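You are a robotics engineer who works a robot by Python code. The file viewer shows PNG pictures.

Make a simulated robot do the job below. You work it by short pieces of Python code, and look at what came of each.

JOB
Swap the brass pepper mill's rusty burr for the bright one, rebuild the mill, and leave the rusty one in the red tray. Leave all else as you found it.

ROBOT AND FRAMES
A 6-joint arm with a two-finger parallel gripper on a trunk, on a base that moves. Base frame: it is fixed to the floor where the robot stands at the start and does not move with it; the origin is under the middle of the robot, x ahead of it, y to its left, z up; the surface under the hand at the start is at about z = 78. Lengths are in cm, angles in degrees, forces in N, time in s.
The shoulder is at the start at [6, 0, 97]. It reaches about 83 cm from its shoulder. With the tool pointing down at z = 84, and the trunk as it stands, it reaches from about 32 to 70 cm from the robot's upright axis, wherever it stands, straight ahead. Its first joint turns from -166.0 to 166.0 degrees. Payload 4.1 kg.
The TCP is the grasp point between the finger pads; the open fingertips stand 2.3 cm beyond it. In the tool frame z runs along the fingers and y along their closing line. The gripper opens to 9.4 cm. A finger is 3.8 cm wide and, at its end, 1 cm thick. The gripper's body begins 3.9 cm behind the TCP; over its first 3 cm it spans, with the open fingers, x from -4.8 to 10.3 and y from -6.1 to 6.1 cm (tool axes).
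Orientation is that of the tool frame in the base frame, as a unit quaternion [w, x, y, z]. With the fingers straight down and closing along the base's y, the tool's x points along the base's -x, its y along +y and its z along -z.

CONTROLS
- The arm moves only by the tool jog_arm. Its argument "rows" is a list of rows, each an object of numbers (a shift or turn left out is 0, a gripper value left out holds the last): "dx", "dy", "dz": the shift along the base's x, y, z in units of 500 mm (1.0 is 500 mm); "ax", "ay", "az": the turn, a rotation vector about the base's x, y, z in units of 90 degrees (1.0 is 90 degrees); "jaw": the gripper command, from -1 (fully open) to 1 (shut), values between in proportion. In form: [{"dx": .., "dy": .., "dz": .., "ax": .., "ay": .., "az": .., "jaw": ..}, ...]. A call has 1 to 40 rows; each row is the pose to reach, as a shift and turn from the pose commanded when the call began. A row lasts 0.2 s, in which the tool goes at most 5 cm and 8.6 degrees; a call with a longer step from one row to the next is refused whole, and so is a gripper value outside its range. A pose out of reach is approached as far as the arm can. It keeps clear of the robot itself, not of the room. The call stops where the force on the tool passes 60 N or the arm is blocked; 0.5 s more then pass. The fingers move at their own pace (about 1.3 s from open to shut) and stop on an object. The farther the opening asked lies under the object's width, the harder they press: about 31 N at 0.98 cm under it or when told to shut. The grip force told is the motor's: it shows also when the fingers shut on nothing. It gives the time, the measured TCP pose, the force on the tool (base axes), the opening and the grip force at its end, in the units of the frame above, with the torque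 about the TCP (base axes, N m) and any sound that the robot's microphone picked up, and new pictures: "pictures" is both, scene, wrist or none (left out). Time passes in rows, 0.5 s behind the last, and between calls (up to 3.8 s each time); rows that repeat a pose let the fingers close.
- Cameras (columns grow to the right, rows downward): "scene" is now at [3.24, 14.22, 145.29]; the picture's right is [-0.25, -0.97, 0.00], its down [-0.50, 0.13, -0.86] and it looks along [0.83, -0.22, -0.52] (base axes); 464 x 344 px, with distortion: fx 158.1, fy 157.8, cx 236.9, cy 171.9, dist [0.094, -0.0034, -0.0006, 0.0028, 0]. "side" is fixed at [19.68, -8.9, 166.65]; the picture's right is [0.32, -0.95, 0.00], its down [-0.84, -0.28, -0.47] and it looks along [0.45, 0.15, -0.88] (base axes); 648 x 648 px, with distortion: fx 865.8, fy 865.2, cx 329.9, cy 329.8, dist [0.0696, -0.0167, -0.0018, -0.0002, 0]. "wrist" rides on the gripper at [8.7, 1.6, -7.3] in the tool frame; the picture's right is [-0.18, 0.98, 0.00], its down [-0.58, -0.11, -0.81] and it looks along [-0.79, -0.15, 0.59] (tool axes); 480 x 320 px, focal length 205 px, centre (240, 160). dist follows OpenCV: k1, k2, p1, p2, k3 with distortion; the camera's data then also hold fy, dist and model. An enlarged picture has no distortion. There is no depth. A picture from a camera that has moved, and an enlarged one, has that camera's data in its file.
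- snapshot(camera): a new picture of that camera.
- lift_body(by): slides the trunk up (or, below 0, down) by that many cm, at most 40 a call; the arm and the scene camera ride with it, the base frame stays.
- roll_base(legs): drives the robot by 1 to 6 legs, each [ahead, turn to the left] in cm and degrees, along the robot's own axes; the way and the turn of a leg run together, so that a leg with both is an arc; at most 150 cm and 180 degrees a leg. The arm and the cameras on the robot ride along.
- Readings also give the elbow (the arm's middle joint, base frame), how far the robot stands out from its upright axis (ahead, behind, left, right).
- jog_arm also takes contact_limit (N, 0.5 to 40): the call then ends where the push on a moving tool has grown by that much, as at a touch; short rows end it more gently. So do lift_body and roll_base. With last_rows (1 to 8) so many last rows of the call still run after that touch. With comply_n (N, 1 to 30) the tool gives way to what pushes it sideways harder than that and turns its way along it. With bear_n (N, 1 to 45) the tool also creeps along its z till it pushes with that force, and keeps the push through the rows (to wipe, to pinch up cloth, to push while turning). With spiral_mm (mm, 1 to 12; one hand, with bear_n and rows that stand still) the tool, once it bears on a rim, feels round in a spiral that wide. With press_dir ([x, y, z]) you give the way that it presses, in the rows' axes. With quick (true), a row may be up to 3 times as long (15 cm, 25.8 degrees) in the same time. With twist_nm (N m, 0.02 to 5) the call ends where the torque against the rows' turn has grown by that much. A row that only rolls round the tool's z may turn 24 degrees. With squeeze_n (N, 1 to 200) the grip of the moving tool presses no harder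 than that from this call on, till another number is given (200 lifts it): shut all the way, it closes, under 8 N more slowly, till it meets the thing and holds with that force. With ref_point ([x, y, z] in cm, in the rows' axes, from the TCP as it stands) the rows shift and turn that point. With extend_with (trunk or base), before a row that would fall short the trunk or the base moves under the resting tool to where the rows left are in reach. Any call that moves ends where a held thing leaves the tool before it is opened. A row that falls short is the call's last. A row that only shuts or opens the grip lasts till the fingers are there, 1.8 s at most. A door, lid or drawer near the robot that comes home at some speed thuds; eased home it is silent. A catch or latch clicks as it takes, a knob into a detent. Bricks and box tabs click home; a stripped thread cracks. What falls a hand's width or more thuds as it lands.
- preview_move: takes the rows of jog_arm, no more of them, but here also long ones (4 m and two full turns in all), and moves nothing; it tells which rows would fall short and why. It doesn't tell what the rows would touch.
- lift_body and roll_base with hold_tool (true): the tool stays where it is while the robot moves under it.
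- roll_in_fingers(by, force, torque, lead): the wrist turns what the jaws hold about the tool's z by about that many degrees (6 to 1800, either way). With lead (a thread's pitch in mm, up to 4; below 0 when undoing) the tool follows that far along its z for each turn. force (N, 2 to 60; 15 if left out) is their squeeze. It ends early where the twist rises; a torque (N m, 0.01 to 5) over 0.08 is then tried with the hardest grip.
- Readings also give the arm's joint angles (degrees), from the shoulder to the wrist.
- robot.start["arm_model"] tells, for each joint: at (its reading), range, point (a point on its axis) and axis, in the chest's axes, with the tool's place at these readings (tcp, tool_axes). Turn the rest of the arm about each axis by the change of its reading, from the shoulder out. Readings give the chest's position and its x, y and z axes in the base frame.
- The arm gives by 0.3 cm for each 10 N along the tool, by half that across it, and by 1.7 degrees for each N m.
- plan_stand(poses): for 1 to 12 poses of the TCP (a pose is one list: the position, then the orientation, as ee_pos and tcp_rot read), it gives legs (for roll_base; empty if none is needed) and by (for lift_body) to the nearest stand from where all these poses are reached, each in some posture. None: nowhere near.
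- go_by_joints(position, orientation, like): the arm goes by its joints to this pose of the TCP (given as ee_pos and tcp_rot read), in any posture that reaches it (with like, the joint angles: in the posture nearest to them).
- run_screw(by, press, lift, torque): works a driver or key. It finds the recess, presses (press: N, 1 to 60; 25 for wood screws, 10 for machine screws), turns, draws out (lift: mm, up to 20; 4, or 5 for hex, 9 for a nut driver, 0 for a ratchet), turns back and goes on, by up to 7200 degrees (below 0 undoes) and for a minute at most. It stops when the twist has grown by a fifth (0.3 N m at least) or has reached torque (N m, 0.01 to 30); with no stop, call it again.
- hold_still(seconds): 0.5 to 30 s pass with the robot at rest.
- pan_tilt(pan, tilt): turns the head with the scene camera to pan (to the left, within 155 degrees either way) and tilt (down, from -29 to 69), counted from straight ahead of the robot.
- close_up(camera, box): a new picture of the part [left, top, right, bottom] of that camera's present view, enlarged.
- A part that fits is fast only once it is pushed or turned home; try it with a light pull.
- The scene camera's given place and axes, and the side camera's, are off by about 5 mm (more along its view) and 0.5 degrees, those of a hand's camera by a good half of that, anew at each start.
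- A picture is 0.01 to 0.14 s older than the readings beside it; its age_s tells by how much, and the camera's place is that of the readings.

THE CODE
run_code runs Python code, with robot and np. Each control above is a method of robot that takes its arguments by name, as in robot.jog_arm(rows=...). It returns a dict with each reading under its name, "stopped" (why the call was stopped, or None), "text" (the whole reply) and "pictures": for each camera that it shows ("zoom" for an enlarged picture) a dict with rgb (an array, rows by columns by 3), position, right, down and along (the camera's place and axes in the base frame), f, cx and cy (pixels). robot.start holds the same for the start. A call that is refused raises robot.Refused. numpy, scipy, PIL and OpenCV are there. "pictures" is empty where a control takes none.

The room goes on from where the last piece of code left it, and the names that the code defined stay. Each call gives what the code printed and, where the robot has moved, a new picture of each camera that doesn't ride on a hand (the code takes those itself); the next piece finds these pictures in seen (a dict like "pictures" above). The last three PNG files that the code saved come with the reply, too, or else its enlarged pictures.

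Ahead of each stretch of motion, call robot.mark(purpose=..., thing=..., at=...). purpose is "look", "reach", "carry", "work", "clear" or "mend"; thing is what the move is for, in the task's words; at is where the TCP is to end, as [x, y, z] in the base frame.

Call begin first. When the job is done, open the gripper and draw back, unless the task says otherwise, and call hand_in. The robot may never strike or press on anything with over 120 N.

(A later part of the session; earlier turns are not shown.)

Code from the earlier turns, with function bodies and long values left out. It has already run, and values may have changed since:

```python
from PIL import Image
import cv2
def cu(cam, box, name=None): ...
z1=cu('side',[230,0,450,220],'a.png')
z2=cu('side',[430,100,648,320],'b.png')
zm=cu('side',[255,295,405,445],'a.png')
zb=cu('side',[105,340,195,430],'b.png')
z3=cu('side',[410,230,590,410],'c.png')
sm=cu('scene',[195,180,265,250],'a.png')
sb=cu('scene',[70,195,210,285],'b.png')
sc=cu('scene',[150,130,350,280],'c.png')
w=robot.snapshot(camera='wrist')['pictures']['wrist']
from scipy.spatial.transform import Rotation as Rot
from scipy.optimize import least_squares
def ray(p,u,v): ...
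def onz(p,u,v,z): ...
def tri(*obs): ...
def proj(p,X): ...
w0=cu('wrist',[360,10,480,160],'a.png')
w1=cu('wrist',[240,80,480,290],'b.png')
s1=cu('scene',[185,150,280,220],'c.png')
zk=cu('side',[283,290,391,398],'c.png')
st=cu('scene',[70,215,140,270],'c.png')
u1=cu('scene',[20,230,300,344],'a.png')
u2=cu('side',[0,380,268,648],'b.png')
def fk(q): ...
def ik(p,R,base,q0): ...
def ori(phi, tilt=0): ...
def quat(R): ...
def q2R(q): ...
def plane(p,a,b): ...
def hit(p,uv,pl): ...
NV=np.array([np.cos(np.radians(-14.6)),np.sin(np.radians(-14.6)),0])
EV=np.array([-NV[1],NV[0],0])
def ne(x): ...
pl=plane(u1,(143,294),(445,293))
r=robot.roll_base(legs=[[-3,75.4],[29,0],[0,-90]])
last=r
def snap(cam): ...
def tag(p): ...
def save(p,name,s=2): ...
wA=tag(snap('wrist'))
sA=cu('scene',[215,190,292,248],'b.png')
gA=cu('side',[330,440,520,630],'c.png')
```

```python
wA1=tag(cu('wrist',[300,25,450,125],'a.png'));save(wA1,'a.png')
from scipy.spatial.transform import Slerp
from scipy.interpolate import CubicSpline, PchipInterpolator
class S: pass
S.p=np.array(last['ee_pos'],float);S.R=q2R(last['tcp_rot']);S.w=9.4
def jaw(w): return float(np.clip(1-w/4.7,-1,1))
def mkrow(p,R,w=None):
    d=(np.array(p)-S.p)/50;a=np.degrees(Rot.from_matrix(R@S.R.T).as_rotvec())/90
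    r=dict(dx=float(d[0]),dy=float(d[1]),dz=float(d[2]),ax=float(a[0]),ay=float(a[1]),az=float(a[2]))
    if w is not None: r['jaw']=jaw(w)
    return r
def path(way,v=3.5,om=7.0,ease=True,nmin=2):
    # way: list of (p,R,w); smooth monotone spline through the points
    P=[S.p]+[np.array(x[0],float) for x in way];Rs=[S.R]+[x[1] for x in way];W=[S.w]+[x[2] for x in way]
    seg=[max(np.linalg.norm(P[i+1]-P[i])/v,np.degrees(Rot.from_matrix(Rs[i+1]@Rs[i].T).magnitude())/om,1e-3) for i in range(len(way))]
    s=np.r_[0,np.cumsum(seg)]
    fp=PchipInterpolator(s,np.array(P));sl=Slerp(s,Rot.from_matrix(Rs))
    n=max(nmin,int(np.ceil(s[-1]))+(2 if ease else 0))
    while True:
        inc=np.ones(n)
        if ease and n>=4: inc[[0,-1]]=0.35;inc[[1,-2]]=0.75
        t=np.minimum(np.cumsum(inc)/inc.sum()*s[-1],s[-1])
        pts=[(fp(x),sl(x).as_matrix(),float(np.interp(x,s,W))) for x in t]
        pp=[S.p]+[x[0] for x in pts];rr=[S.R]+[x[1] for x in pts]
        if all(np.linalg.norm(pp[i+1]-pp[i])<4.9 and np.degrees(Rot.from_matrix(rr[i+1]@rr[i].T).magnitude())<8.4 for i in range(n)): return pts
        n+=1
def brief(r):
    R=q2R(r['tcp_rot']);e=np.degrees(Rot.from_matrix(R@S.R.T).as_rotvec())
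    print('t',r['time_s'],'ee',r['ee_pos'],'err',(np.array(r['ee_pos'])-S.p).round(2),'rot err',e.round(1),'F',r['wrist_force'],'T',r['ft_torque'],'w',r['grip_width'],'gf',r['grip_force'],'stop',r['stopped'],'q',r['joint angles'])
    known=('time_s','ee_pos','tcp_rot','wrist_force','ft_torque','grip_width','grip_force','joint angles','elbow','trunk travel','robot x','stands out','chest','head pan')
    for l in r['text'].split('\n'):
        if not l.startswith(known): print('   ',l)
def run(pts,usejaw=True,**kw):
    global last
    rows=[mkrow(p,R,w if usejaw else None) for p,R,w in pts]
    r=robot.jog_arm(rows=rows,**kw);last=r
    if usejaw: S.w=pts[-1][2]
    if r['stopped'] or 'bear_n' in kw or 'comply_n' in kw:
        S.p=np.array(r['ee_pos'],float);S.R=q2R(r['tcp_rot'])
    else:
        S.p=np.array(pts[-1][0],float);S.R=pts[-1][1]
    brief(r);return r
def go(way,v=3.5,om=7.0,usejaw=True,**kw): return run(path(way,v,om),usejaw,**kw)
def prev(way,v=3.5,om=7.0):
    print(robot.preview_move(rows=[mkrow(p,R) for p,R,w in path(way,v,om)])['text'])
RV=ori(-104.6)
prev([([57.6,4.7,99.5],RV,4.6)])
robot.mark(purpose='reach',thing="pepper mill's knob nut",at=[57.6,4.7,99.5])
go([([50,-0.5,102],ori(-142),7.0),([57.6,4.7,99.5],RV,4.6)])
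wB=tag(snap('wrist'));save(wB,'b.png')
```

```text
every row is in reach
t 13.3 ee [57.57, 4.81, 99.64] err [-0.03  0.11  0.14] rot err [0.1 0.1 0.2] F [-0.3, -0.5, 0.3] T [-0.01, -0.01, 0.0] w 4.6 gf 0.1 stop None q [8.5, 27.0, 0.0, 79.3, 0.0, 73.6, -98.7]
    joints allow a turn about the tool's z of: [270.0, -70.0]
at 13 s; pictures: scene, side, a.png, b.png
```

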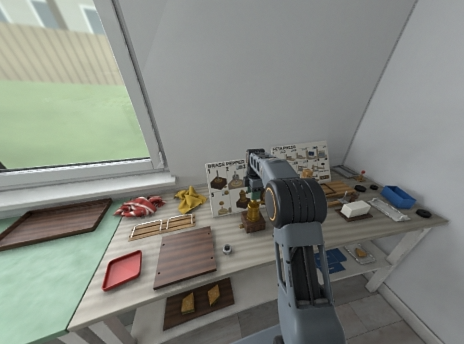

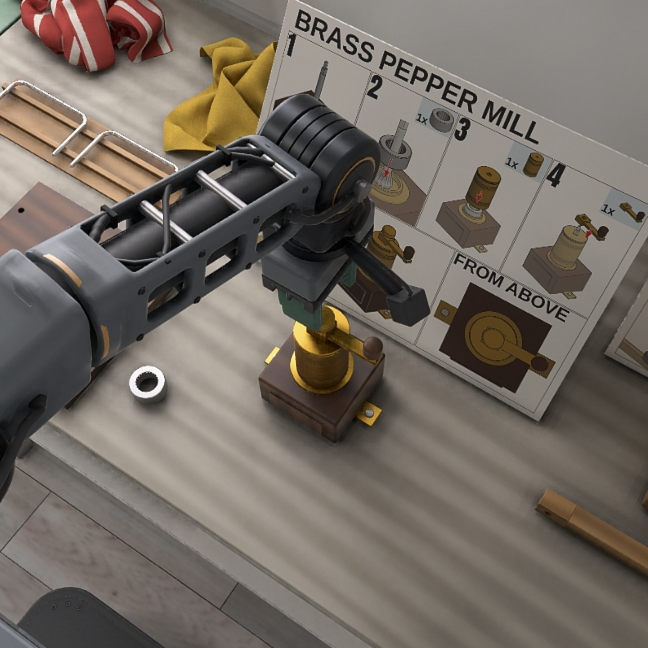

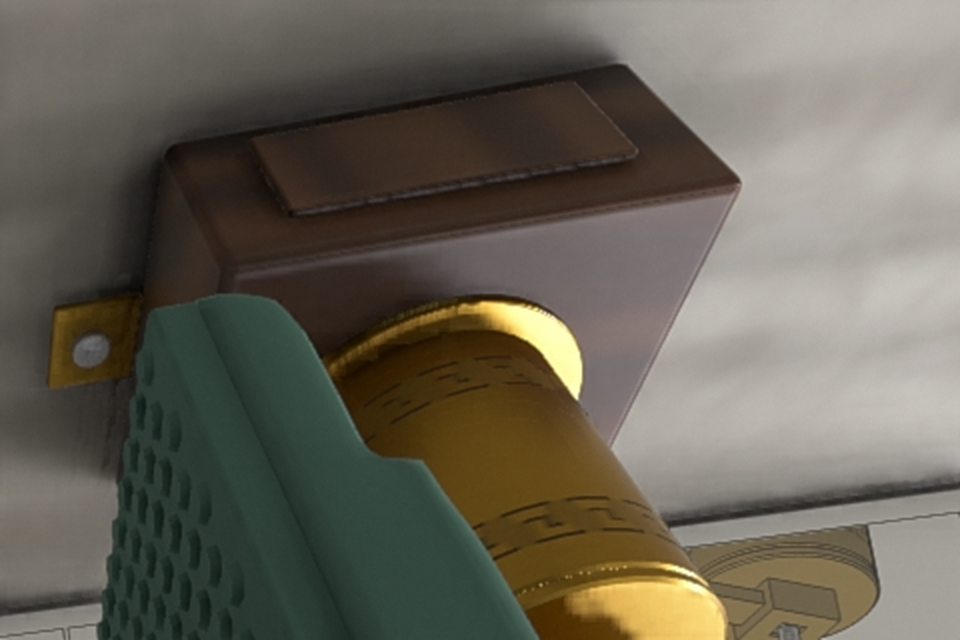

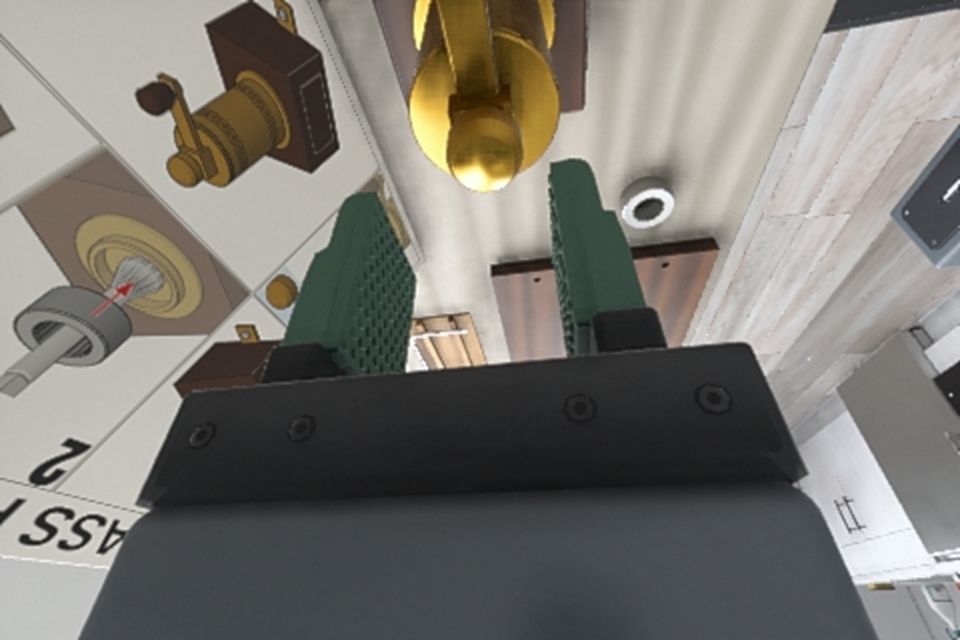

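```python
wB1=tag(cu('wrist',[160,0,340,120]));save(wB1,'a.png')
zB=cu('side',[260,260,400,400],'b.png')
sB=cu('scene',[222,170,299,228]);save(sB,'c.png')
wB2=tag(cu('wrist',[260,60,380,140]))
wB3=tag(cu('wrist',[0,0,240,160]))
```

```text
at 13 s; pictures: a.png, b.png, c.png
```

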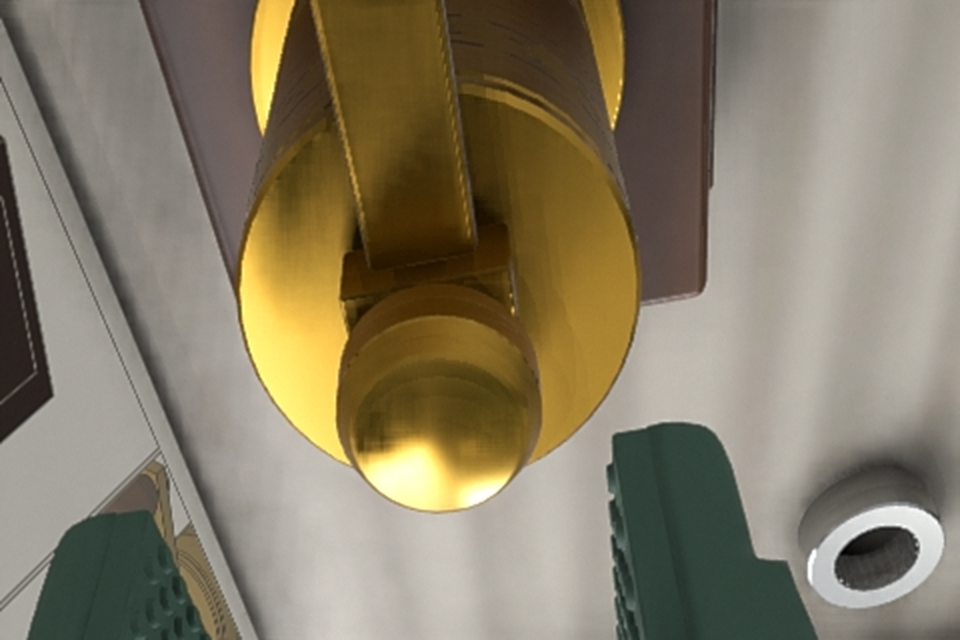

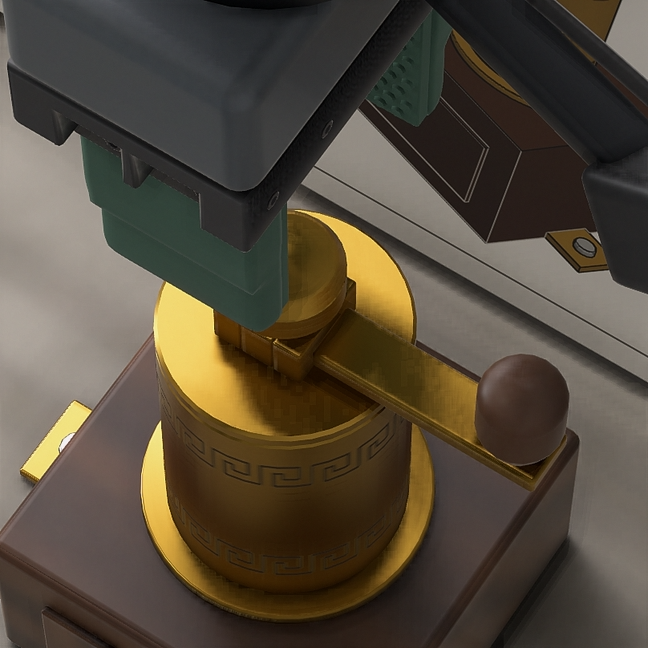

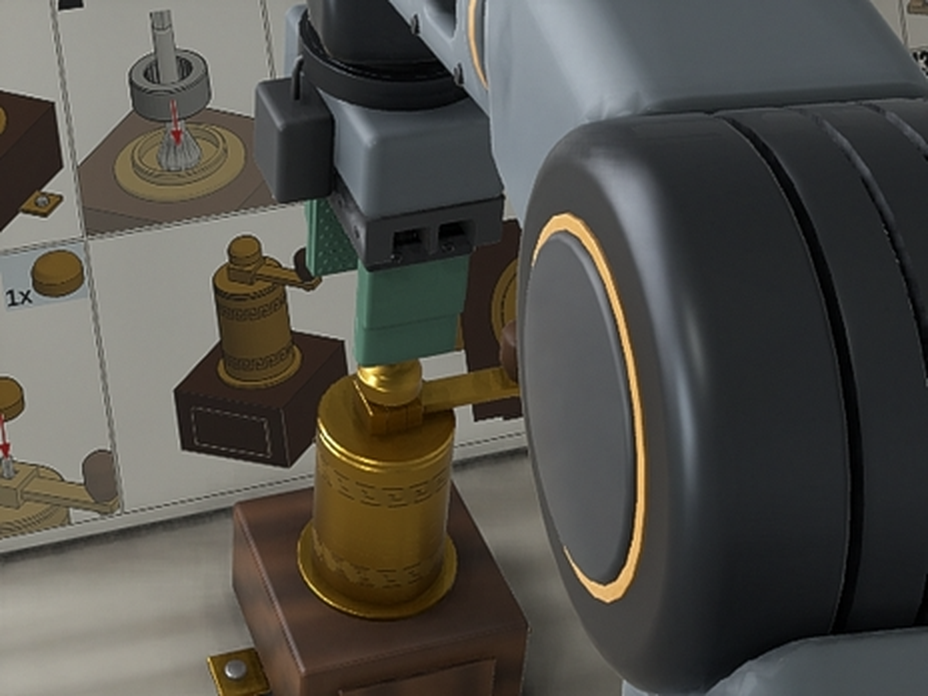

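```python
import time
for p in (w,w0,w1): p['ee']=np.array(robot.start['ee_pos'],float);p['R']=q2R(robot.start['tcp_rot'])
for p in (w,w0,w1,wA,wA1,wB,wB1,wB2,wB3): p['cam']='wrist'
for p in (z1,z2,z3,zm,zb,zk,zB,gA,u2): p['cam']='side'
for p in (sm,sb,sc,s1,st,sA,sB,u1): p['cam']='scene'
side0=dict(robot.start['pictures']['side']);print({k:v for k,v in side0.items() if k!='rgb'})
K=np.array([[side0['f'],0,side0['cx']],[0,side0['fy'],side0['cy']],[0,0,1]])
# card plane, first guess
A=onz(side0,232,246,78);B=onz(side0,540,420,78)
C,_=tri((z1,175,93),(s1,51,79));print(A,B,C,_)
ex=(B-A)/np.linalg.norm(B-A);ey=(C-A)-((C-A)@ex)*ex;print(np.linalg.norm(B-A),np.linalg.norm(ey));ey/=np.linalg.norm(ey);print(ey)
SC=20
def cardmap(p,A,ex,ey):
    gx,gy=np.meshgrid(np.arange(-1,43,1/SC),np.arange(29,-1,-1/SC))
    X=A+gx[...,None]*ex+gy[...,None]*ey
    uv=proj(p,X).astype(np.float32);dep=(X-p['position'])@p['along']
    uv[dep<1]=-100
    return cv2.remap(p['rgb'],uv[...,0]-.5,uv[...,1]-.5,cv2.INTER_CUBIC),uv
ims=[cardmap(p,A,ex,ey)[0] for p in (z1,z2,z3,s1,sA,w1,wA,wB3,wB)]
M=np.vstack([np.hstack(ims[i:i+3]) for i in (0,3,6)])
Image.fromarray(M).resize((1500,int(1500*M.shape[0]/M.shape[1]))).save('a.png')
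```

```text
{'position': array([ 19.68,  -8.9 , 166.65]), 'right': array([ 0.32, -0.95,  0.  ]), 'down': array([-0.84, -0.28, -0.47]), 'along': array([ 0.45,  0.15, -0.88]), 'f': 865.8, 'cx': 329.9, 'cy': 329.8, 'fy': 865.2, 'dist': array([ 0.07, -0.02, -0.  , -0.  ,  0.  ]), 'model': 'radial', 'age_s': 0.136}
[71.87 21.19 78.  ] [ 61.29 -19.35  78.  ] [ 83.19  16.76 103.05] [0.13, 0.13]
41.89574388347477 27.808572697410384
[ 0.42 -0.11  0.9 ]
at 13 s; pictures: a.png
```

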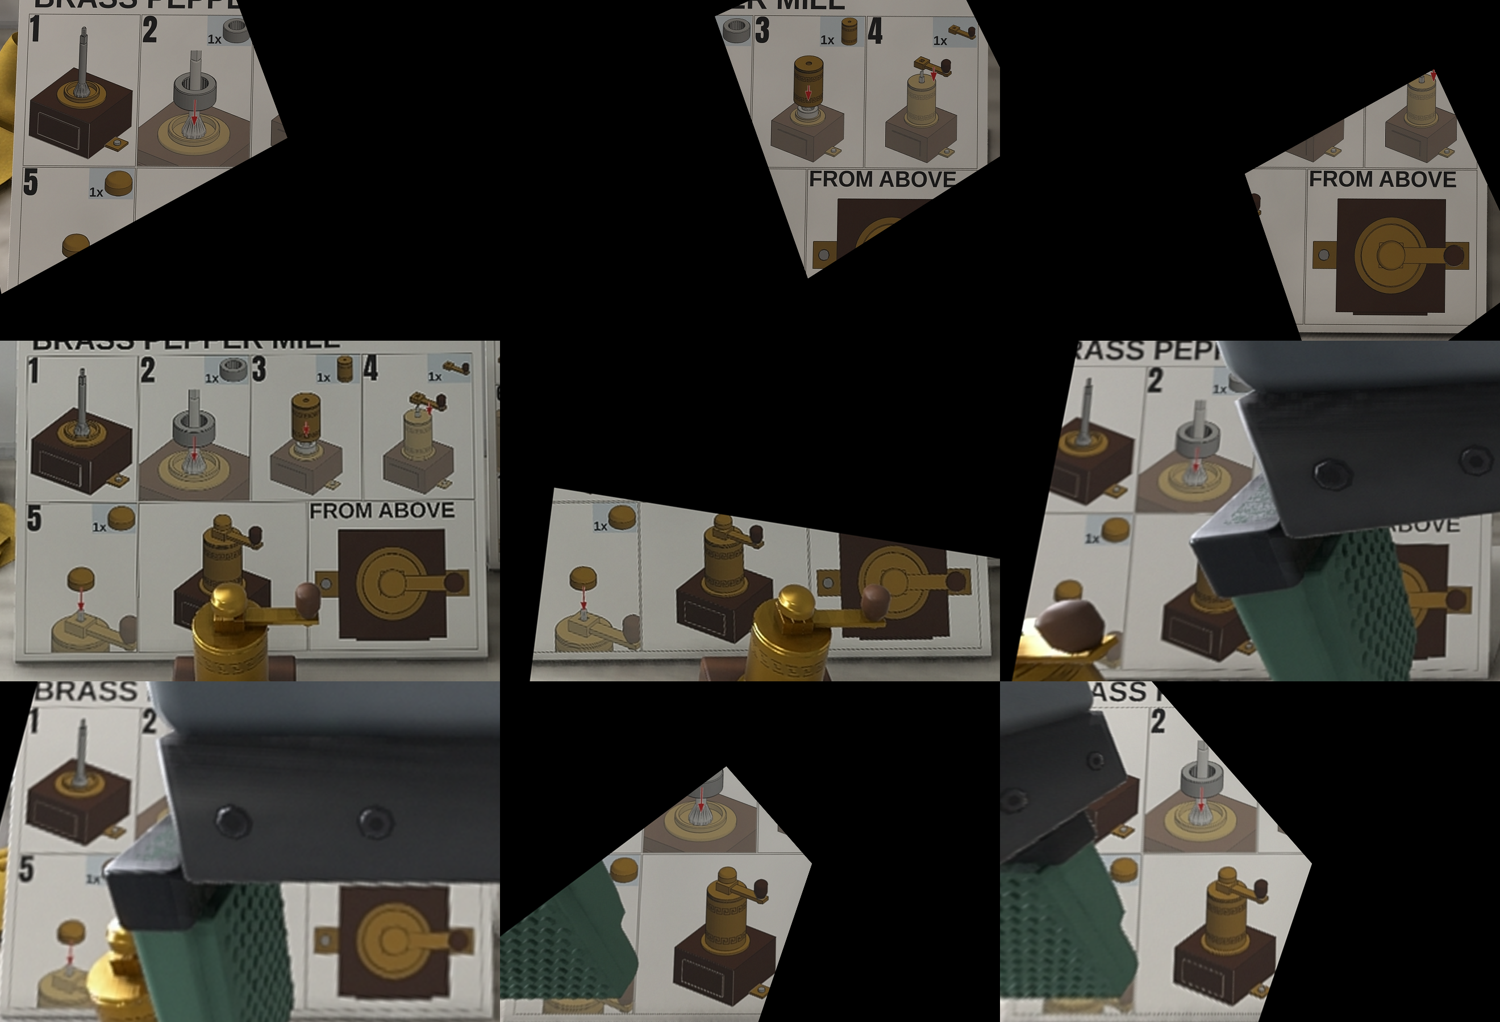

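```python
und=dict(side0);und['rgb']=cv2.undistort(side0['rgb'],np.array([[side0['f'],0,side0['cx']-.5],[0,side0['fy'],side0['cy']-.5],[0,0,1]]),side0['dist'],None,np.array([[side0['f'],0,side0['cx']-.5],[0,side0['f'],side0['cy']-.5],[0,0,1]]));und['cam']='side'
ref,_=cardmap(und,A,ex,ey)
for p in (z1,z2,z3):
    im,uv=cardmap(p,A,ex,ey);m=(uv[...,0]>4)&(uv[...,0]<644)&(uv[...,1]>4)&(uv[...,1]<644);ref[m]=im[m]
g=lambda im:cv2.GaussianBlur(cv2.cvtColor(im,cv2.COLOR_RGB2GRAY),(0,0),1.5).astype(np.float32)
gr=g(ref);mask=np.zeros(gr.shape,np.uint8);mask[45:-45,55:-65]=255
cs=cv2.goodFeaturesToTrack(gr,90,0.02,35,mask=mask,blockSize=15)[:,0].astype(int)
def cardpt(c,r_): return A+(-1+c/SC)*ex+(29-r_/SC)*ey
CO={i:[(und,*proj(und,cardpt(*c)))] for i,c in enumerate(cs)}
def matchcard(p,H=22,Wd=32):
    im,uv=cardmap(p,A,ex,ey);gi=np.pad(g(im),80);n=0;out=[]
    for i,(c,r_) in enumerate(cs):
        t=gr[r_-H:r_+H+1,c-H:c+H+1];s=gi[80+r_-H-Wd:80+r_+H+Wd+1,80+c-H-Wd:80+c+H+Wd+1]
        m=cv2.matchTemplate(s,t,cv2.TM_CCOEFF_NORMED);_,mv,_,(x,y)=cv2.minMaxLoc(m)
        if mv<0.9 or min(x,y)<1 or max(x,y)>=2*Wd: continue
        dx=.5*(m[y,x-1]-m[y,x+1])/(m[y,x-1]-2*m[y,x]+m[y,x+1]);dy=.5*(m[y-1,x]-m[y+1,x])/(m[y-1,x]-2*m[y,x]+m[y+1,x])
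        out.append((i,c,r_,x+dx-Wd,y+dy-Wd))
    o=np.array(out)
    if len(o)<4: print('few',len(o));return
    Hh,inl=cv2.estimateAffine2D(o[:,1:3].astype(np.float32),(o[:,1:3]+o[:,3:5]).astype(np.float32),ransacReprojThreshold=2.0)
    for k in np.where(inl[:,0])[0]:
        CO[int(o[k,0])].append((p,*proj(p,cardpt(o[k,1]+o[k,3],o[k,2]+o[k,4]))))
    print(len(o),inl.sum(),o[inl[:,0]>0,3:5].mean(0))
for p in (s1,sA,sB,w1,w0,wA,wB3,wB): matchcard(p)
```

```text
85 77 [  0.21 -12.55]
25 24 [  9.63 -19.75]
26 25 [  4.49 -14.2 ]
34 22 [ 1.26 10.85]
12 11 [-5.94  8.31]
26 17 [ 0.74 11.04]
15 11 [11.4   8.57]
24 15 [11.65  9.63]
at 13 s; pictures: none, as the robot has not moved
```

```python
for p in (zB,sB): p['ee']=wB['ee'];p['R']=wB['R']
gA['ee']=wA['ee'];gA['R']=wA['R']
CAL={'side':np.zeros(6),'scene':np.zeros(6),'wrist':np.zeros(6)}
def cal(p,C=None):
    c=(C or CAL)[p['cam']];Rc=np.stack([p['right'],p['down'],p['along']],1)
    q=dict(p);q['position']=p['position']+Rc@c[:3];Rn=Rc@Rot.from_rotvec(np.radians(c[3:])).as_matrix()
    q['right'],q['down'],q['along']=Rn.T;return q
h2=lambda L:[(a/2,b/2) for a,b in L]
FREE={'screwR':[(zm,494,510),(sm,287,233),(w0,302,115),(wA1,45.5,175)],
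'screwL':[(sm,165,235),(sA,158,217),(sB,117.5,335)],
'drL':[(zm,62,419),(wA1,319,75.5),(sA,210,229)],'drR':[(zm,288,560),(wA1,145.5,106.5),(sA,289,211)],
'tabF':[(zm,503,566),(wA1,26,153.5),(w0,297,98)],'tabB':[(zm,549,496),(wA1,24.5,193),(w0,280,128)],
'hole1':[(und,*(cv2.undistortPoints(np.array([[[151.,289.]]]),K,side0['dist'],P=K)[0,0])),(wB,268.5,140),(sb,367,137)],
'hole2':[(und,*(cv2.undistortPoints(np.array([[[82.5,367.]]]),K,side0['dist'],P=K)[0,0])),(wB,332.5,132.5),(sb,340,216)],
'hubFRt':[(zk,252,283),(wB1,255,135)],'hubFRb':[(zk,252,313),(wB1,253.5,112.5)],'hubBRt':[(zk,324,186),(wB1,170.5,150)]}
CIRC={'top':[(zk,[(62,255),(66,215),(90,165),(130,122),(180,97),(300,101),(350,130),(385,175),(403,235),(80,310),(130,360),(220,386),(300,378),(350,352)]),
(wB1,h2([(240,300),(250,345),(275,398),(310,440),(350,466),(530,462),(570,435),(610,385),(635,325),(465,95),(520,105),(570,135)]))],
'nutb':[(zk,[(151,195),(165,230),(190,252),(230,262),(270,254),(295,232)]),(wB1,h2([(352,330),(380,298),(435,283),(485,295),(520,325)]))],
'nutt':[(zk,[(152,165),(163,200),(190,226),(230,237),(270,229),(298,205),(311,170)]),(wB1,h2([(338,400),(350,360),(385,325),(435,315),(490,328),(525,360),(541,405)]))],
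'flange':[(zk,[(45,450),(52,405),(60,520),(120,590),(230,622),(340,598),(405,530),(426,455),(415,395)]),(wB1,h2([(251,60),(255,110),(262,132),(625,50),(620,105)])),(wA1,h2([(582,380),(570,335),(535,305),(480,297)]))]}
TOOL=[('s2',1,wB,713/2,398/2),('s1',1,wB,290,204),('s1',-1,wB,150.5,214),('s2',-1,wB,101,217.5),('s2',1,zB,273,200),('s1',1,zB,328,128),('s2',-1,gA,362,362),('s1',-1,gA,288,312),
('c',1,wB,376,171),('c',-1,wB,91.5,196.5),('c',1,zB,248,250),('cm',1,zB,17,122),('cm',1,sB,182.5,134),('c',1,sB,251,119)]
CP={i:o for i,o in CO.items() if len(o)>=2}
def res_pt(q,X,u,v,sg): return (proj(q,X)-[u,v])/sg
def sig(p): return {'wrist':0.5*p['f']/205,'side':0.4*p['f']/866,'scene':0.25*p['f']/158}[p['cam']]
names=list(FREE);cn=list(CIRC)
x0=np.r_[np.zeros(18),[57.6,4.7],[90.5,2.6,91.5,1.2,92.3,1.2,83.3,3.2],[2.3,2,4,-4.7,4.8],np.ravel([tri(*FREE[k])[0] for k in names])]
def fun(x,det=False):
    C={'side':x[:6],'scene':x[6:12],'wrist':x[12:18]};cc={}
    def c(p):
        if id(p) not in cc: cc[id(p)]=cal(p,C)
        return cc[id(p)]
    R={'prior':list(np.r_[x[:6]/[.4,.4,.7,.5,.5,.5],x[6:12]/[.4,.4,.7,.5,.5,.5],x[12:18]/[.2,.2,.35,.3,.3,.3]])}
    R['circ']=[]
    for j,k in enumerate(cn):
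        z,r_=x[20+2*j:22+2*j]
        for p,L in CIRC[k]:
            q=c(p)
            for u,v in L:
                X=onz(q,u,v,z);R['circ'].append((np.linalg.norm(X[:2]-x[18:20])-r_)/0.04)
    xr,y1,y2,zs,yc=x[28:33];R['tool']=[]
    for k,s,p,u,v in TOOL:
        t={'s1':[xr,s*y1,zs],'s2':[xr,s*y2,zs],'c':[xr,s*yc,-3.9],'cm':[-xr,s*yc,-3.9]}[k]
        R['tool']+=list(res_pt(c(p),p['ee']+p['R']@t,u,v,sig(p)*1.5))
    R['free']=[]
    for j,k in enumerate(names):
        for p,u,v in FREE[k]: R['free']+=list(res_pt(c(p),x[33+3*j:36+3*j],u,v,sig(p)*1.3))
    R['card']=[]
    for i,o in CP.items():
        X,_=tri(*[(c(p),u,v) for p,u,v in o])
        for p,u,v in o: R['card']+=list(res_pt(c(p),X,u,v,sig(p)*2))
    if det: return R
    return np.concatenate(list(R.values()))
t0=time.time();sol=least_squares(fun,x0,loss='soft_l1',max_nfev=25);x=sol.x;print(time.time()-t0)
print('side',x[:6],'scene',x[6:12],'wrist',x[12:18]);print('axis',x[18:20],dict(zip(cn,x[20:28].reshape(-1,2))));print('tool',x[28:33])
for j,k in enumerate(names): print(k,x[33+3*j:36+3*j])
for k,v in fun(x,True).items(): print(k,np.sqrt(np.mean(np.square(v))).round(2),np.abs(v).max().round(1))
cov=np.linalg.inv(sol.jac.T@sol.jac);print(np.sqrt(np.diag(cov))[12:28])
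CAL={'side':x[:6],'scene':x[6:12],'wrist':x[12:18]}
```

```text
46.258699893951416
side [ 0.11 -0.52 -0.54 -0.59 -0.11 -0.44] scene [-0.03  0.05 -1.6  -0.5   0.05  0.24] wrist [ 0.01  0.2   0.44 -0.17  0.23 -0.32]
axis [57.02  4.47] {'top': array([91.73,  2.77]), 'nutb': array([93.4 ,  1.29]), 'nutt': array([94.18,  1.28]), 'flange': array([83.61,  3.4 ])}
tool [ 2.61  2.18  3.96 -4.73  4.74]
screwR [55.52 -1.53 78.28]
screwL [58.2  10.73 78.96]
drL [52.79  9.02 82.18]
drR [51.05  2.47 82.32]
tabF [54.31 -2.17 77.77]
tabB [56.38 -2.72 78.14]
hole1 [61.47 27.16 79.75]
hole2 [49.83 30.14 79.78]
hubFRt [55.7   3.68 93.08]
hubFRb [55.69  3.66 91.98]
hubBRt [57.78  3.16 93.02]
prior 0.93 2.3
circ 0.7 1.9
tool 0.61 1.7
free 0.29 1.0
card 0.14 1.4
[0.02 0.03 0.04 0.12 0.09 0.06 0.02 0.03 0.06 0.01 0.11 0.04 0.08 0.02
 0.08 0.01]
at 13 s; pictures: none, as the robot has not moved
```

```python
AXM=np.array([57.02,4.47])
def sync():
    S.p=np.array(last['ee_pos'],float);S.R=q2R(last['tcp_rot'])
def shot(cam,box=None,name=None,s=2):
    p=cu(cam,box) if box is not None else snap(cam)
    p=dict(p);p['cam']=cam;tag(p)
    if name: save(p,name,1 if cam=='side' else s)
    return p
def overlay(p,curves,name,s=2):
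    q=cal(p);im=cv2.resize(p['rgb'],None,fx=s,fy=s,interpolation=cv2.INTER_CUBIC)
    for X,col in curves:
        uv=proj(q,np.array(X))*s-.5
        cv2.polylines(im,[np.round(uv*16).astype(np.int32)],False,col,1,cv2.LINE_AA,4)
    Image.fromarray(im).save(name)
def circ(c,z,r_): t=np.linspace(0,2*np.pi,73);return np.c_[c[0]+r_*np.cos(t),c[1]+r_*np.sin(t),z+0*t]
def pads(p,w_):
    return [([p['ee']+p['R']@np.array(t) for t in [(-1.9,s*w_/2,0),(-1.9,s*w_/2,2.3),(1.9,s*w_/2,2.3),(1.9,s*w_/2,0)]],(255,0,255)) for s in (1,-1)]
sync()
robot.mark(purpose='reach',thing="pepper mill's knob nut",at=[57.02,4.47,95.6])
go([([57.08,4.5,97.8],RV,3.9),([57.02,4.47,95.62],RV,3.5)],v=1.5,contact_limit=6)
wC=shot('wrist',[160,40,340,160])
overlay(wC,[(circ(AXM,94.18,1.28),(255,0,0)),(circ(AXM,93.4,1.28),(255,0,0)),(circ(AXM,91.73,2.77),(0,255,255))]+pads(wC,last['grip_width']),'a.png')
sC=shot('scene',[232,185,275,218],'b.png')
zC=shot('side',[270,280,390,400],'c.png')
```

```text
t 15.4 ee [56.89, 4.62, 95.56] err [-0.13  0.15 -0.06] rot err [0.1 0.1 0.2] F [-0.7, -0.1, 0.1] T [-0.02, -0.01, -0.03] w 3.48 gf 0.0 stop None q [9.1, 28.0, 0.0, 84.7, 0.0, 67.2, -99.2]
    joints allow a turn about the tool's z of: [270.0, -70.0]
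at 15 s; pictures: scene, side, a.png, b.png, c.png
```

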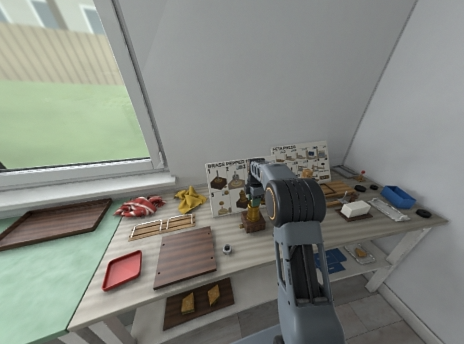

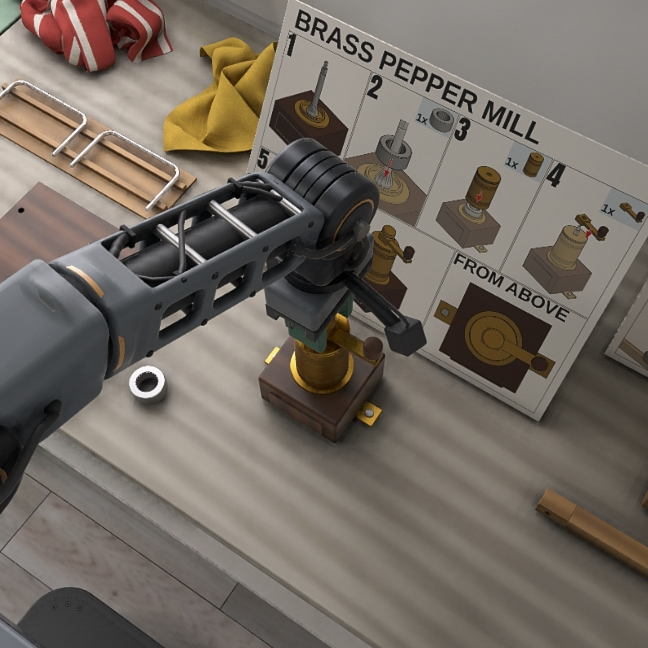

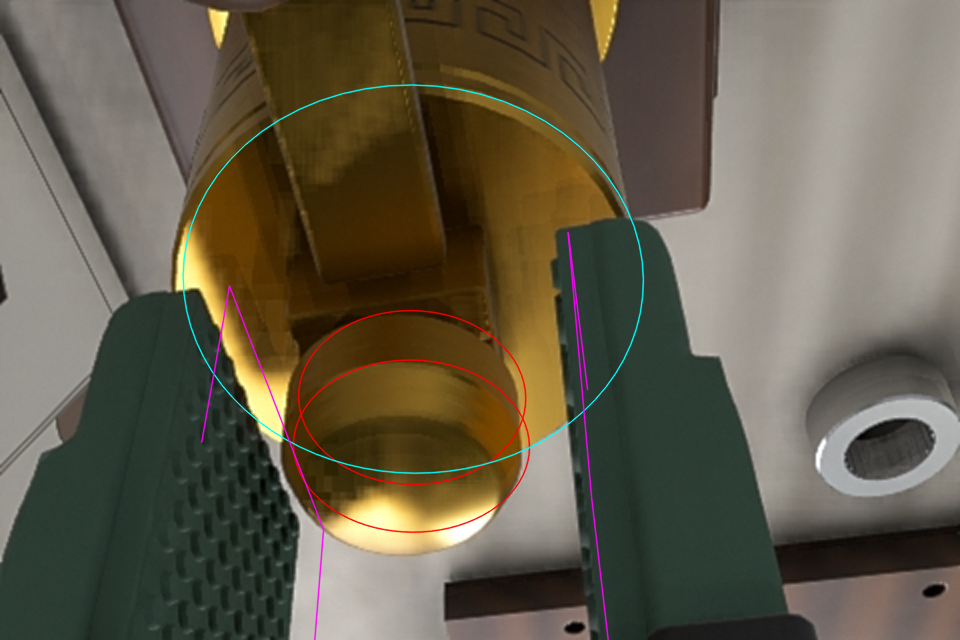

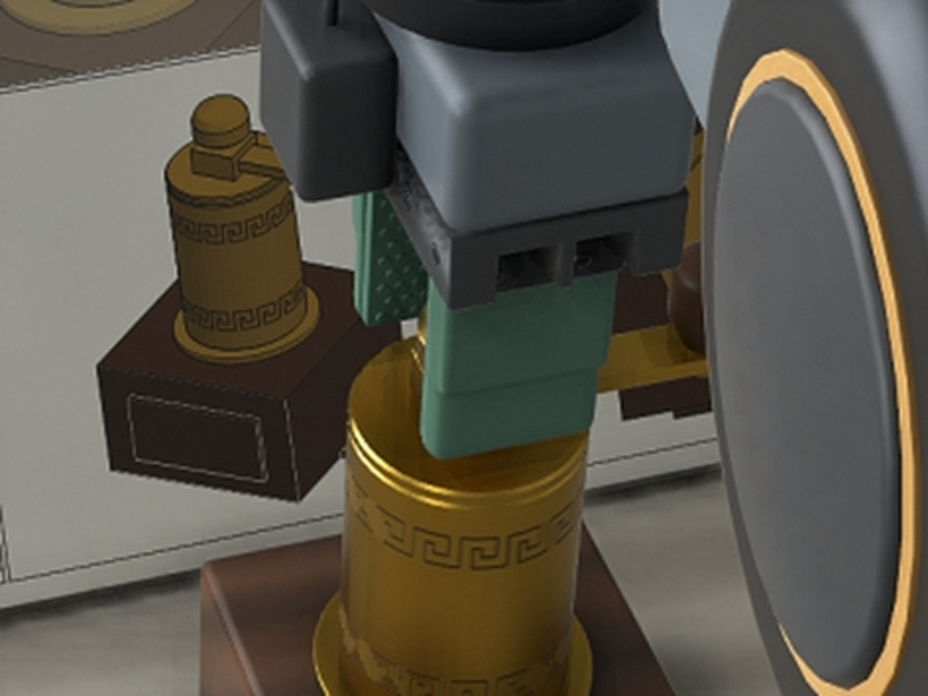

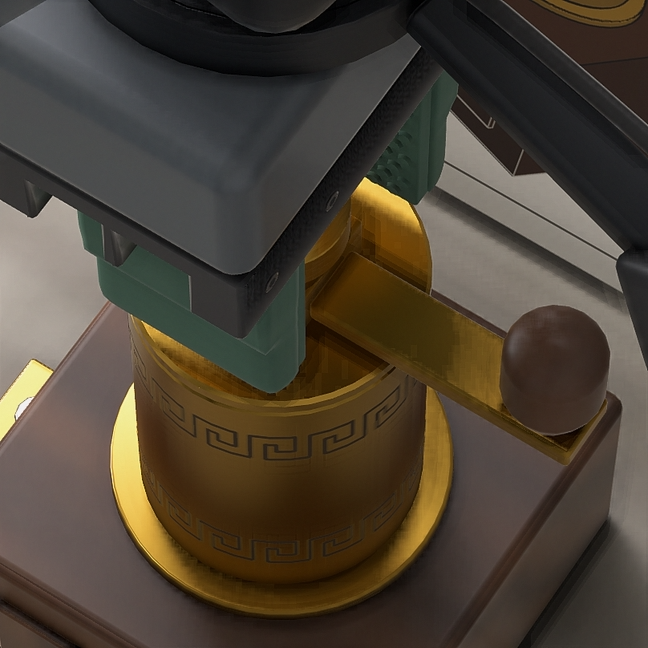

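```python
wC1=shot('wrist',[170,75,290,155],'a.png')
wC2=shot('wrist',[215,65,335,145],'b.png')
q=cal(wC)
def tooly(q,u,v,xt):
    o,d=ray(q,u,v);o=q['R'].T@(o-q['ee']);d=q['R'].T@d;return o+d*(xt-o[0])/d[0]
for nm,p,L in [('C',wC,[(200,290),(557,230),(40,455),(721,357)]),('B',wB1,[(153,512),(613,435),(787,561)]),('A',wA,[(298,205),(648,147),(226,270),(732,193)])]:
    print(nm,[tooly(cal(p),u/2,v/2,1.75).round(2) for u,v in L])
```

```text
C [array([ 1.75, -2.14,  2.54]), array([1.75, 1.64, 2.6 ]), array([ 1.75, -3.46,  0.3 ]), array([1.75, 2.92, 0.36])]
B [array([ 1.75, -2.39,  2.47]), array([1.75, 2.4 , 2.55]), array([1.75, 3.66, 0.35])]
A [array([ 1.75, -4.97,  2.42]), array([1.75, 4.83, 2.54]), array([ 1.75, -6.36,  0.09]), array([1.75, 6.11, 0.34])]
at 15 s; pictures: a.png, b.png
```

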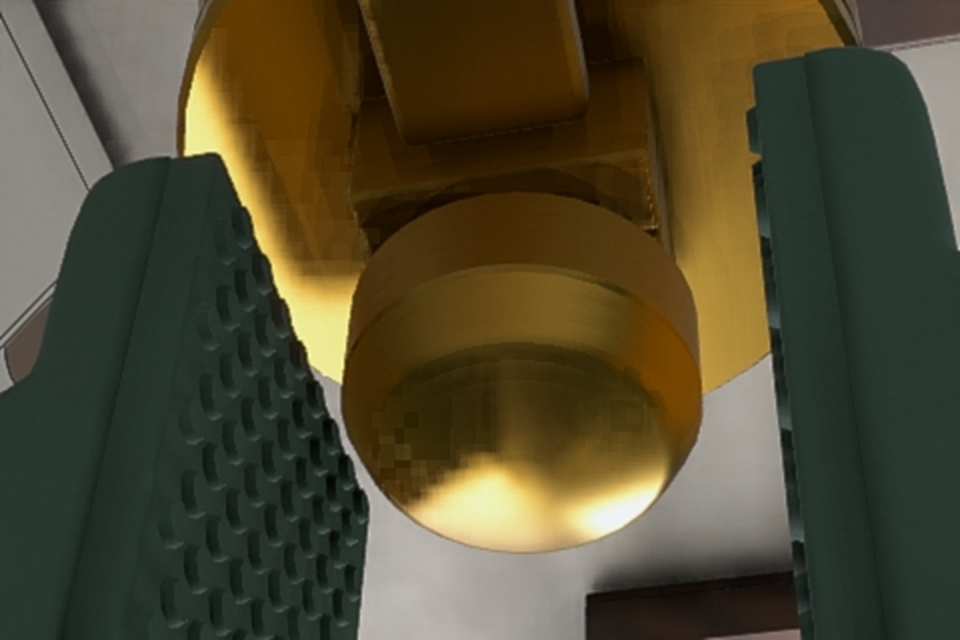

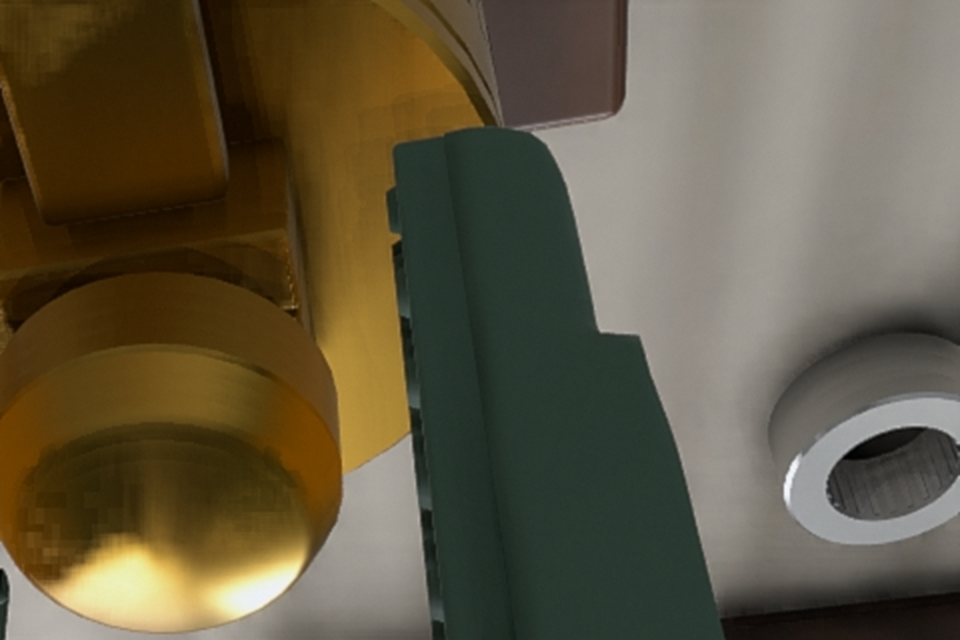

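```python
for nm,p in [('w',w),('w0',w0),('wA',wA),('wA1',wA1),('wB',wB),('wB1',wB1),('wB3',wB3),('wC',wC),('wC1',wC1)]:
    print(nm,p['position'],p['R'].T@(p['position']-p['ee']),(p['R'].T@p['along']*100),p['age_s'])
r=robot.snapshot(camera='wrist');print(r.keys());print(r['text'])
```

```text
w [ 33.35 -22.93 110.15] [ 8.72  1.53 -7.4 ] [-79.29 -14.87  59.09] 0.118
w0 [ 33.35 -22.93 110.15] [ 8.72  1.53 -7.4 ] [-79.29 -14.87  59.09] 0.118
wA [ 31.49  -4.26 110.1 ] [ 8.85  1.66 -7.41] [-79.4  -14.52  59.04] 0.125
wA1 [ 31.49  -4.26 110.1 ] [ 8.85  1.66 -7.41] [-79.4  -14.52  59.04] 0.125
wB [ 53.63  -3.2  106.92] [ 8.73  1.84 -7.29] [-79.12 -15.12  59.26] 0.126
wB1 [ 53.63  -3.2  106.92] [ 8.73  1.84 -7.29] [-79.12 -15.12  59.26] 0.126
wB3 [ 53.63  -3.2  106.92] [ 8.73  1.84 -7.29] [-79.12 -15.12  59.26] 0.126
wC [ 53.13  -3.54 102.94] [ 8.83  1.63 -7.39] [-79.13 -15.12  59.23] 0.136
wC1 [ 53.13  -3.54 102.94] [ 8.83  1.63 -7.39] [-79.13 -15.12  59.23] 0.136
dict_keys(['stopped', 'text', 'taken', 'pictures'])
taken
at 15 s; pictures: none, as the robot has not moved
```

```python
MP=np.array([8.73,1.63,-7.33])
a_=np.array([-0.7925,-0.149,0.5913]);a_/=np.linalg.norm(a_);r_=np.array([a_[1],-a_[0],0]);r_/=np.linalg.norm(r_);MR=np.stack([r_,np.cross(a_,r_),a_],1)
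def toolpose(p):
    Rc=np.stack([p['right'],p['down'],p['along']],1);R=Rot.from_matrix(Rc@MR.T).as_matrix();return p['position']-R@MP,R
for grp in [(w,w0,w1),(wA,wA1,gA),(wB,wB1,wB2,wB3,zB,sB),(wC,wC1,wC2,zC,sC)]:
    e,R=toolpose(grp[0]);print(e,grp[0]['ee'],np.degrees(Rot.from_matrix(R@grp[0]['R'].T).as_rotvec()))
    for p in grp: p['ee']=e;p['R']=R
CIRC['nutb'].append((wC1,h2([(360,270),(400,226),(460,199),(525,191),(590,204),(650,237),(685,280)])))
CIRC['nutt'].append((wC1,h2([(342,390),(358,335),(410,290),(470,268),(525,263),(600,280),(660,318),(693,360),(703,405)])))
CIRC['top'].append((wC,h2([(176,275),(190,215),(260,130),(430,95),(520,115),(580,160),(616,212),(280,438),(530,445)])))
FREE['hubFRt'].append((wC1,325,75));FREE['hubFRb'].append((wC1,321.5,29));FREE['hubBRt'].append((wC1,174,96.5))
TOOL+=[('s2',1,zC,271,282),('s1',1,zC,333,201),('c',1,zC,243,336),('cm',1,sC,449/2,309/2),('c',1,sC,682/2,262/2)]
FING=[(wC1,-1,3.48,219/2,154/2),(wC1,1,3.48,754/2,66/2),(wB1,-1,4.6,153/2,512/2),(wB1,1,4.6,613/2,435/2),(wA,-1,9.42,149,102.5),(wA1,1,9.42,149/2,310/2)]
fun0=fun
def fun2(x,det=False):
    R=fun0(x[:-3],True);C={'wrist':x[12:18]};R['fing']=[(x[-3]-1.75)/.15,(x[-1]-2.3)/.15]
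    for p,s,w_,u,v in FING: R['fing']+=list(res_pt(cal(p,C),p['ee']+p['R']@[x[-3],s*(w_/2+x[-2]),x[-1]],u,v,sig(p)*1.5))
    return R if det else np.concatenate(list(R.values()))
sol=least_squares(fun2,np.r_[x,1.75,.1,2.3],loss='soft_l1',max_nfev=20);x=sol.x
print('side',x[:6],'scene',x[6:12],'wrist',x[12:18]);print('axis',x[18:20],dict(zip(cn,x[20:28].reshape(-1,2))));print('tool',x[28:33],x[-3:])
for j,k in enumerate(names): print(k,x[33+3*j:36+3*j])
for k,v in fun2(x,True).items(): print(k,np.sqrt(np.mean(np.square(v))).round(2),np.abs(v).max().round(1))
CAL={'side':x[:6],'scene':x[6:12],'wrist':x[12:18]}
AXM=x[18:20].copy()
print('axis in tool',wC['R'].T@(np.r_[AXM,x[24]]-wC['ee']))
```

```text
[ 42.08 -24.56 102.82] [ 42.07 -24.46 102.75] [-0.04 -0.02  0.05]
[ 39.52  -8.04 102.77] [ 39.6   -8.14 102.68] [ 0.18 -0.16  0.11]
[57.39  4.84 99.58] [57.57  4.81 99.64] [-0.12 -0.04 -0.1 ]
[56.89  4.5  95.61] [56.89  4.62 95.56] [-0.1  -0.05 -0.11]
side [-0.02 -0.2  -0.31 -0.44 -0.05 -0.48] scene [ 0.11  0.17 -1.54 -0.5  -0.06  0.23] wrist [ 0.21  0.13  0.47 -0.19  0.07 -0.44]
axis [56.91  4.48] {'top': array([91.72,  2.76]), 'nutb': array([93.44,  1.31]), 'nutt': array([94.16,  1.28]), 'flange': array([83.66,  3.39])}
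tool [ 2.61  2.17  3.94 -4.72  4.71] [1.8  0.08 2.4 ]
screwR [55.5  -1.49 78.19]
screwL [58.19 10.74 78.82]
drL [52.73  9.03 82.16]
drR [50.99  2.5  82.31]
tabF [54.3  -2.13 77.69]
tabB [56.37 -2.68 78.06]
hole1 [61.41 27.14 79.69]
hole2 [49.78 30.1  79.71]
hubFRt [55.6   3.71 92.97]
hubFRb [55.61  3.69 91.85]
hubBRt [57.75  3.21 92.84]
prior 0.89 2.2
circ 0.9 2.1
tool 0.91 2.7
free 0.5 2.0
card 0.18 1.2
fing 0.66 1.2
axis in tool [ 0.01 -0.03  1.44]
at 15 s; pictures: none, as the robot has not moved
```

```python
robot.mark(purpose='work',thing="pepper mill's knob nut",at=[56.9,4.5,95.8])
r=robot.roll_in_fingers(by=-450,force=15,torque=0.5,lead=-1.0);last=r
print(r['text'])
def wshot(box=None,name=None):
    p=shot('wrist',box,name);p['ee'],p['R']=toolpose(p);return p
wD=wshot([160,40,340,160])
print(wD['ee'],np.degrees(np.arctan2(wD['R'][1,0],wD['R'][0,0])))
overlay(wD,[(circ(AXM,94.16,1.28),(255,0,0)),(circ(AXM,93.44,1.3),(255,0,0)),(circ(AXM,91.72,2.76),(0,255,255))],'a.png')
zD=shot('side',[270,280,390,400],'c.png')
```

```text
time_s: 57.2
ee_pos: [57.01, 4.51, 95.61]
tcp_rot: [-0.004, 0.129, 0.992, -0.003]
wrist_force: [1.1, -0.2, -0.1]
mean force: [-0.1, 0.0, -0.08]
ft_torque: [0.05, 0.0, 0.03]
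grip_width: 4.03
grip_force: 0.1
joint angles: [9.0, 28.4, 0.0, 84.0, -0.4, 68.0, -8.7]
elbow: [27.49, 17.34, 122.84]
trunk travel left (down, up): [-40.0, 19.0]
robot x, y, heading: [5.02, 26.41, -14.9]
stands out: [60.7, 26.1, 27.3, 26.8]
chest position: [4.96, 26.29, 97.07]
chest axes: [[0.9673, -0.2536, 0.0], [0.2536, 0.9673, 0.0], [0.0, 0.0, 1.0]]
head pan, tilt: [-14.6, 31.1]
fingers rolled: -450.0
strokes: 4
[57.12  4.38 95.66] 165.16640229018296
at 57 s; pictures: scene, side, a.png, c.png
```

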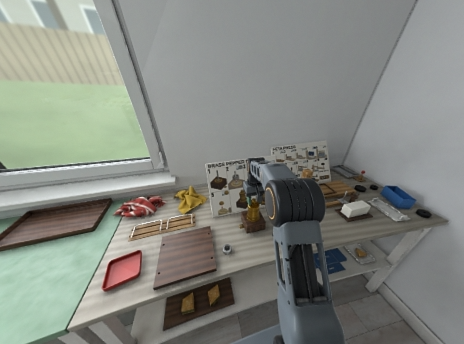

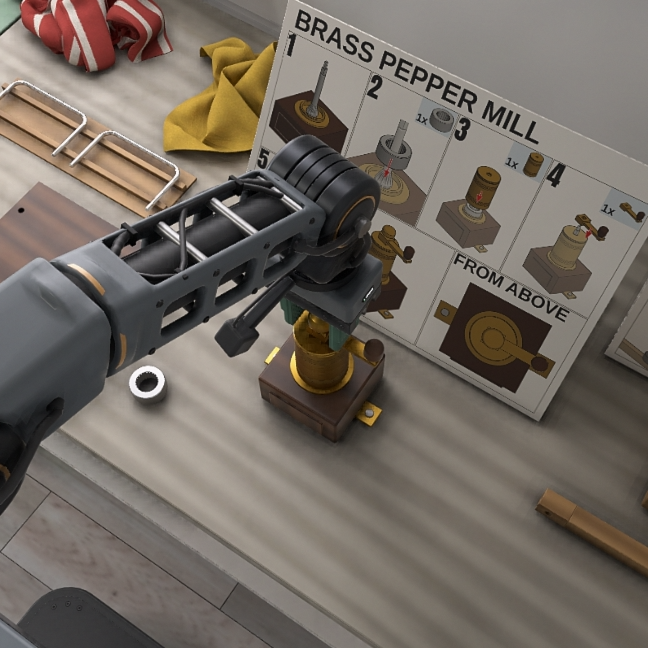

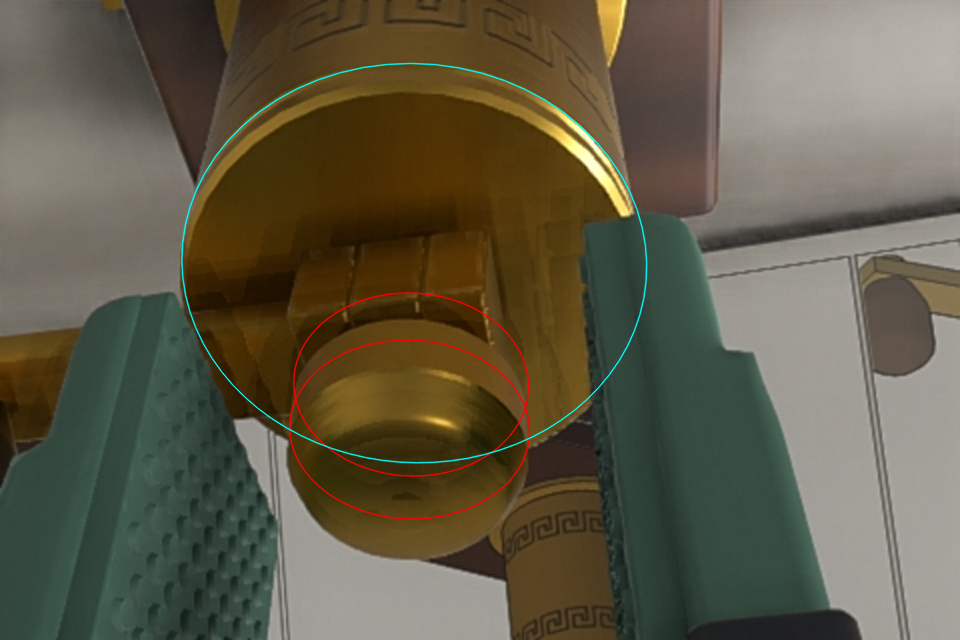

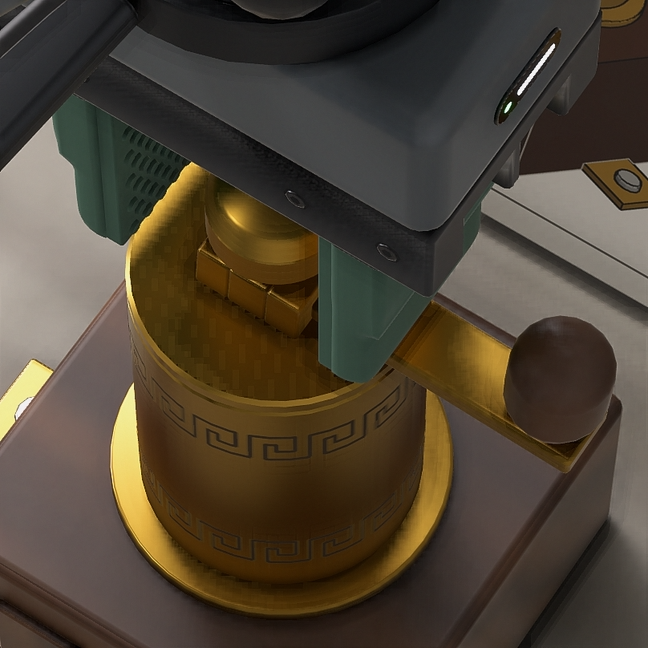

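```python
zD2=shot('side',[283,290,391,398])
for nm,p in (('a.png',zk),('b.png',zD2)):
    overlay(p,[(circ(AXM,94.16,1.28),(255,0,0)),(circ(AXM,93.44,1.3),(255,0,0))],nm)
a=np.array(Image.open('a.png'))[130:730,200:800];b=np.array(Image.open('b.png'))[130:730,200:800]
Image.fromarray(np.hstack([a,b])).save('c.png')
import os;os.remove('a.png');os.remove('b.png')
```

```text
at 57 s; pictures: c.png
```

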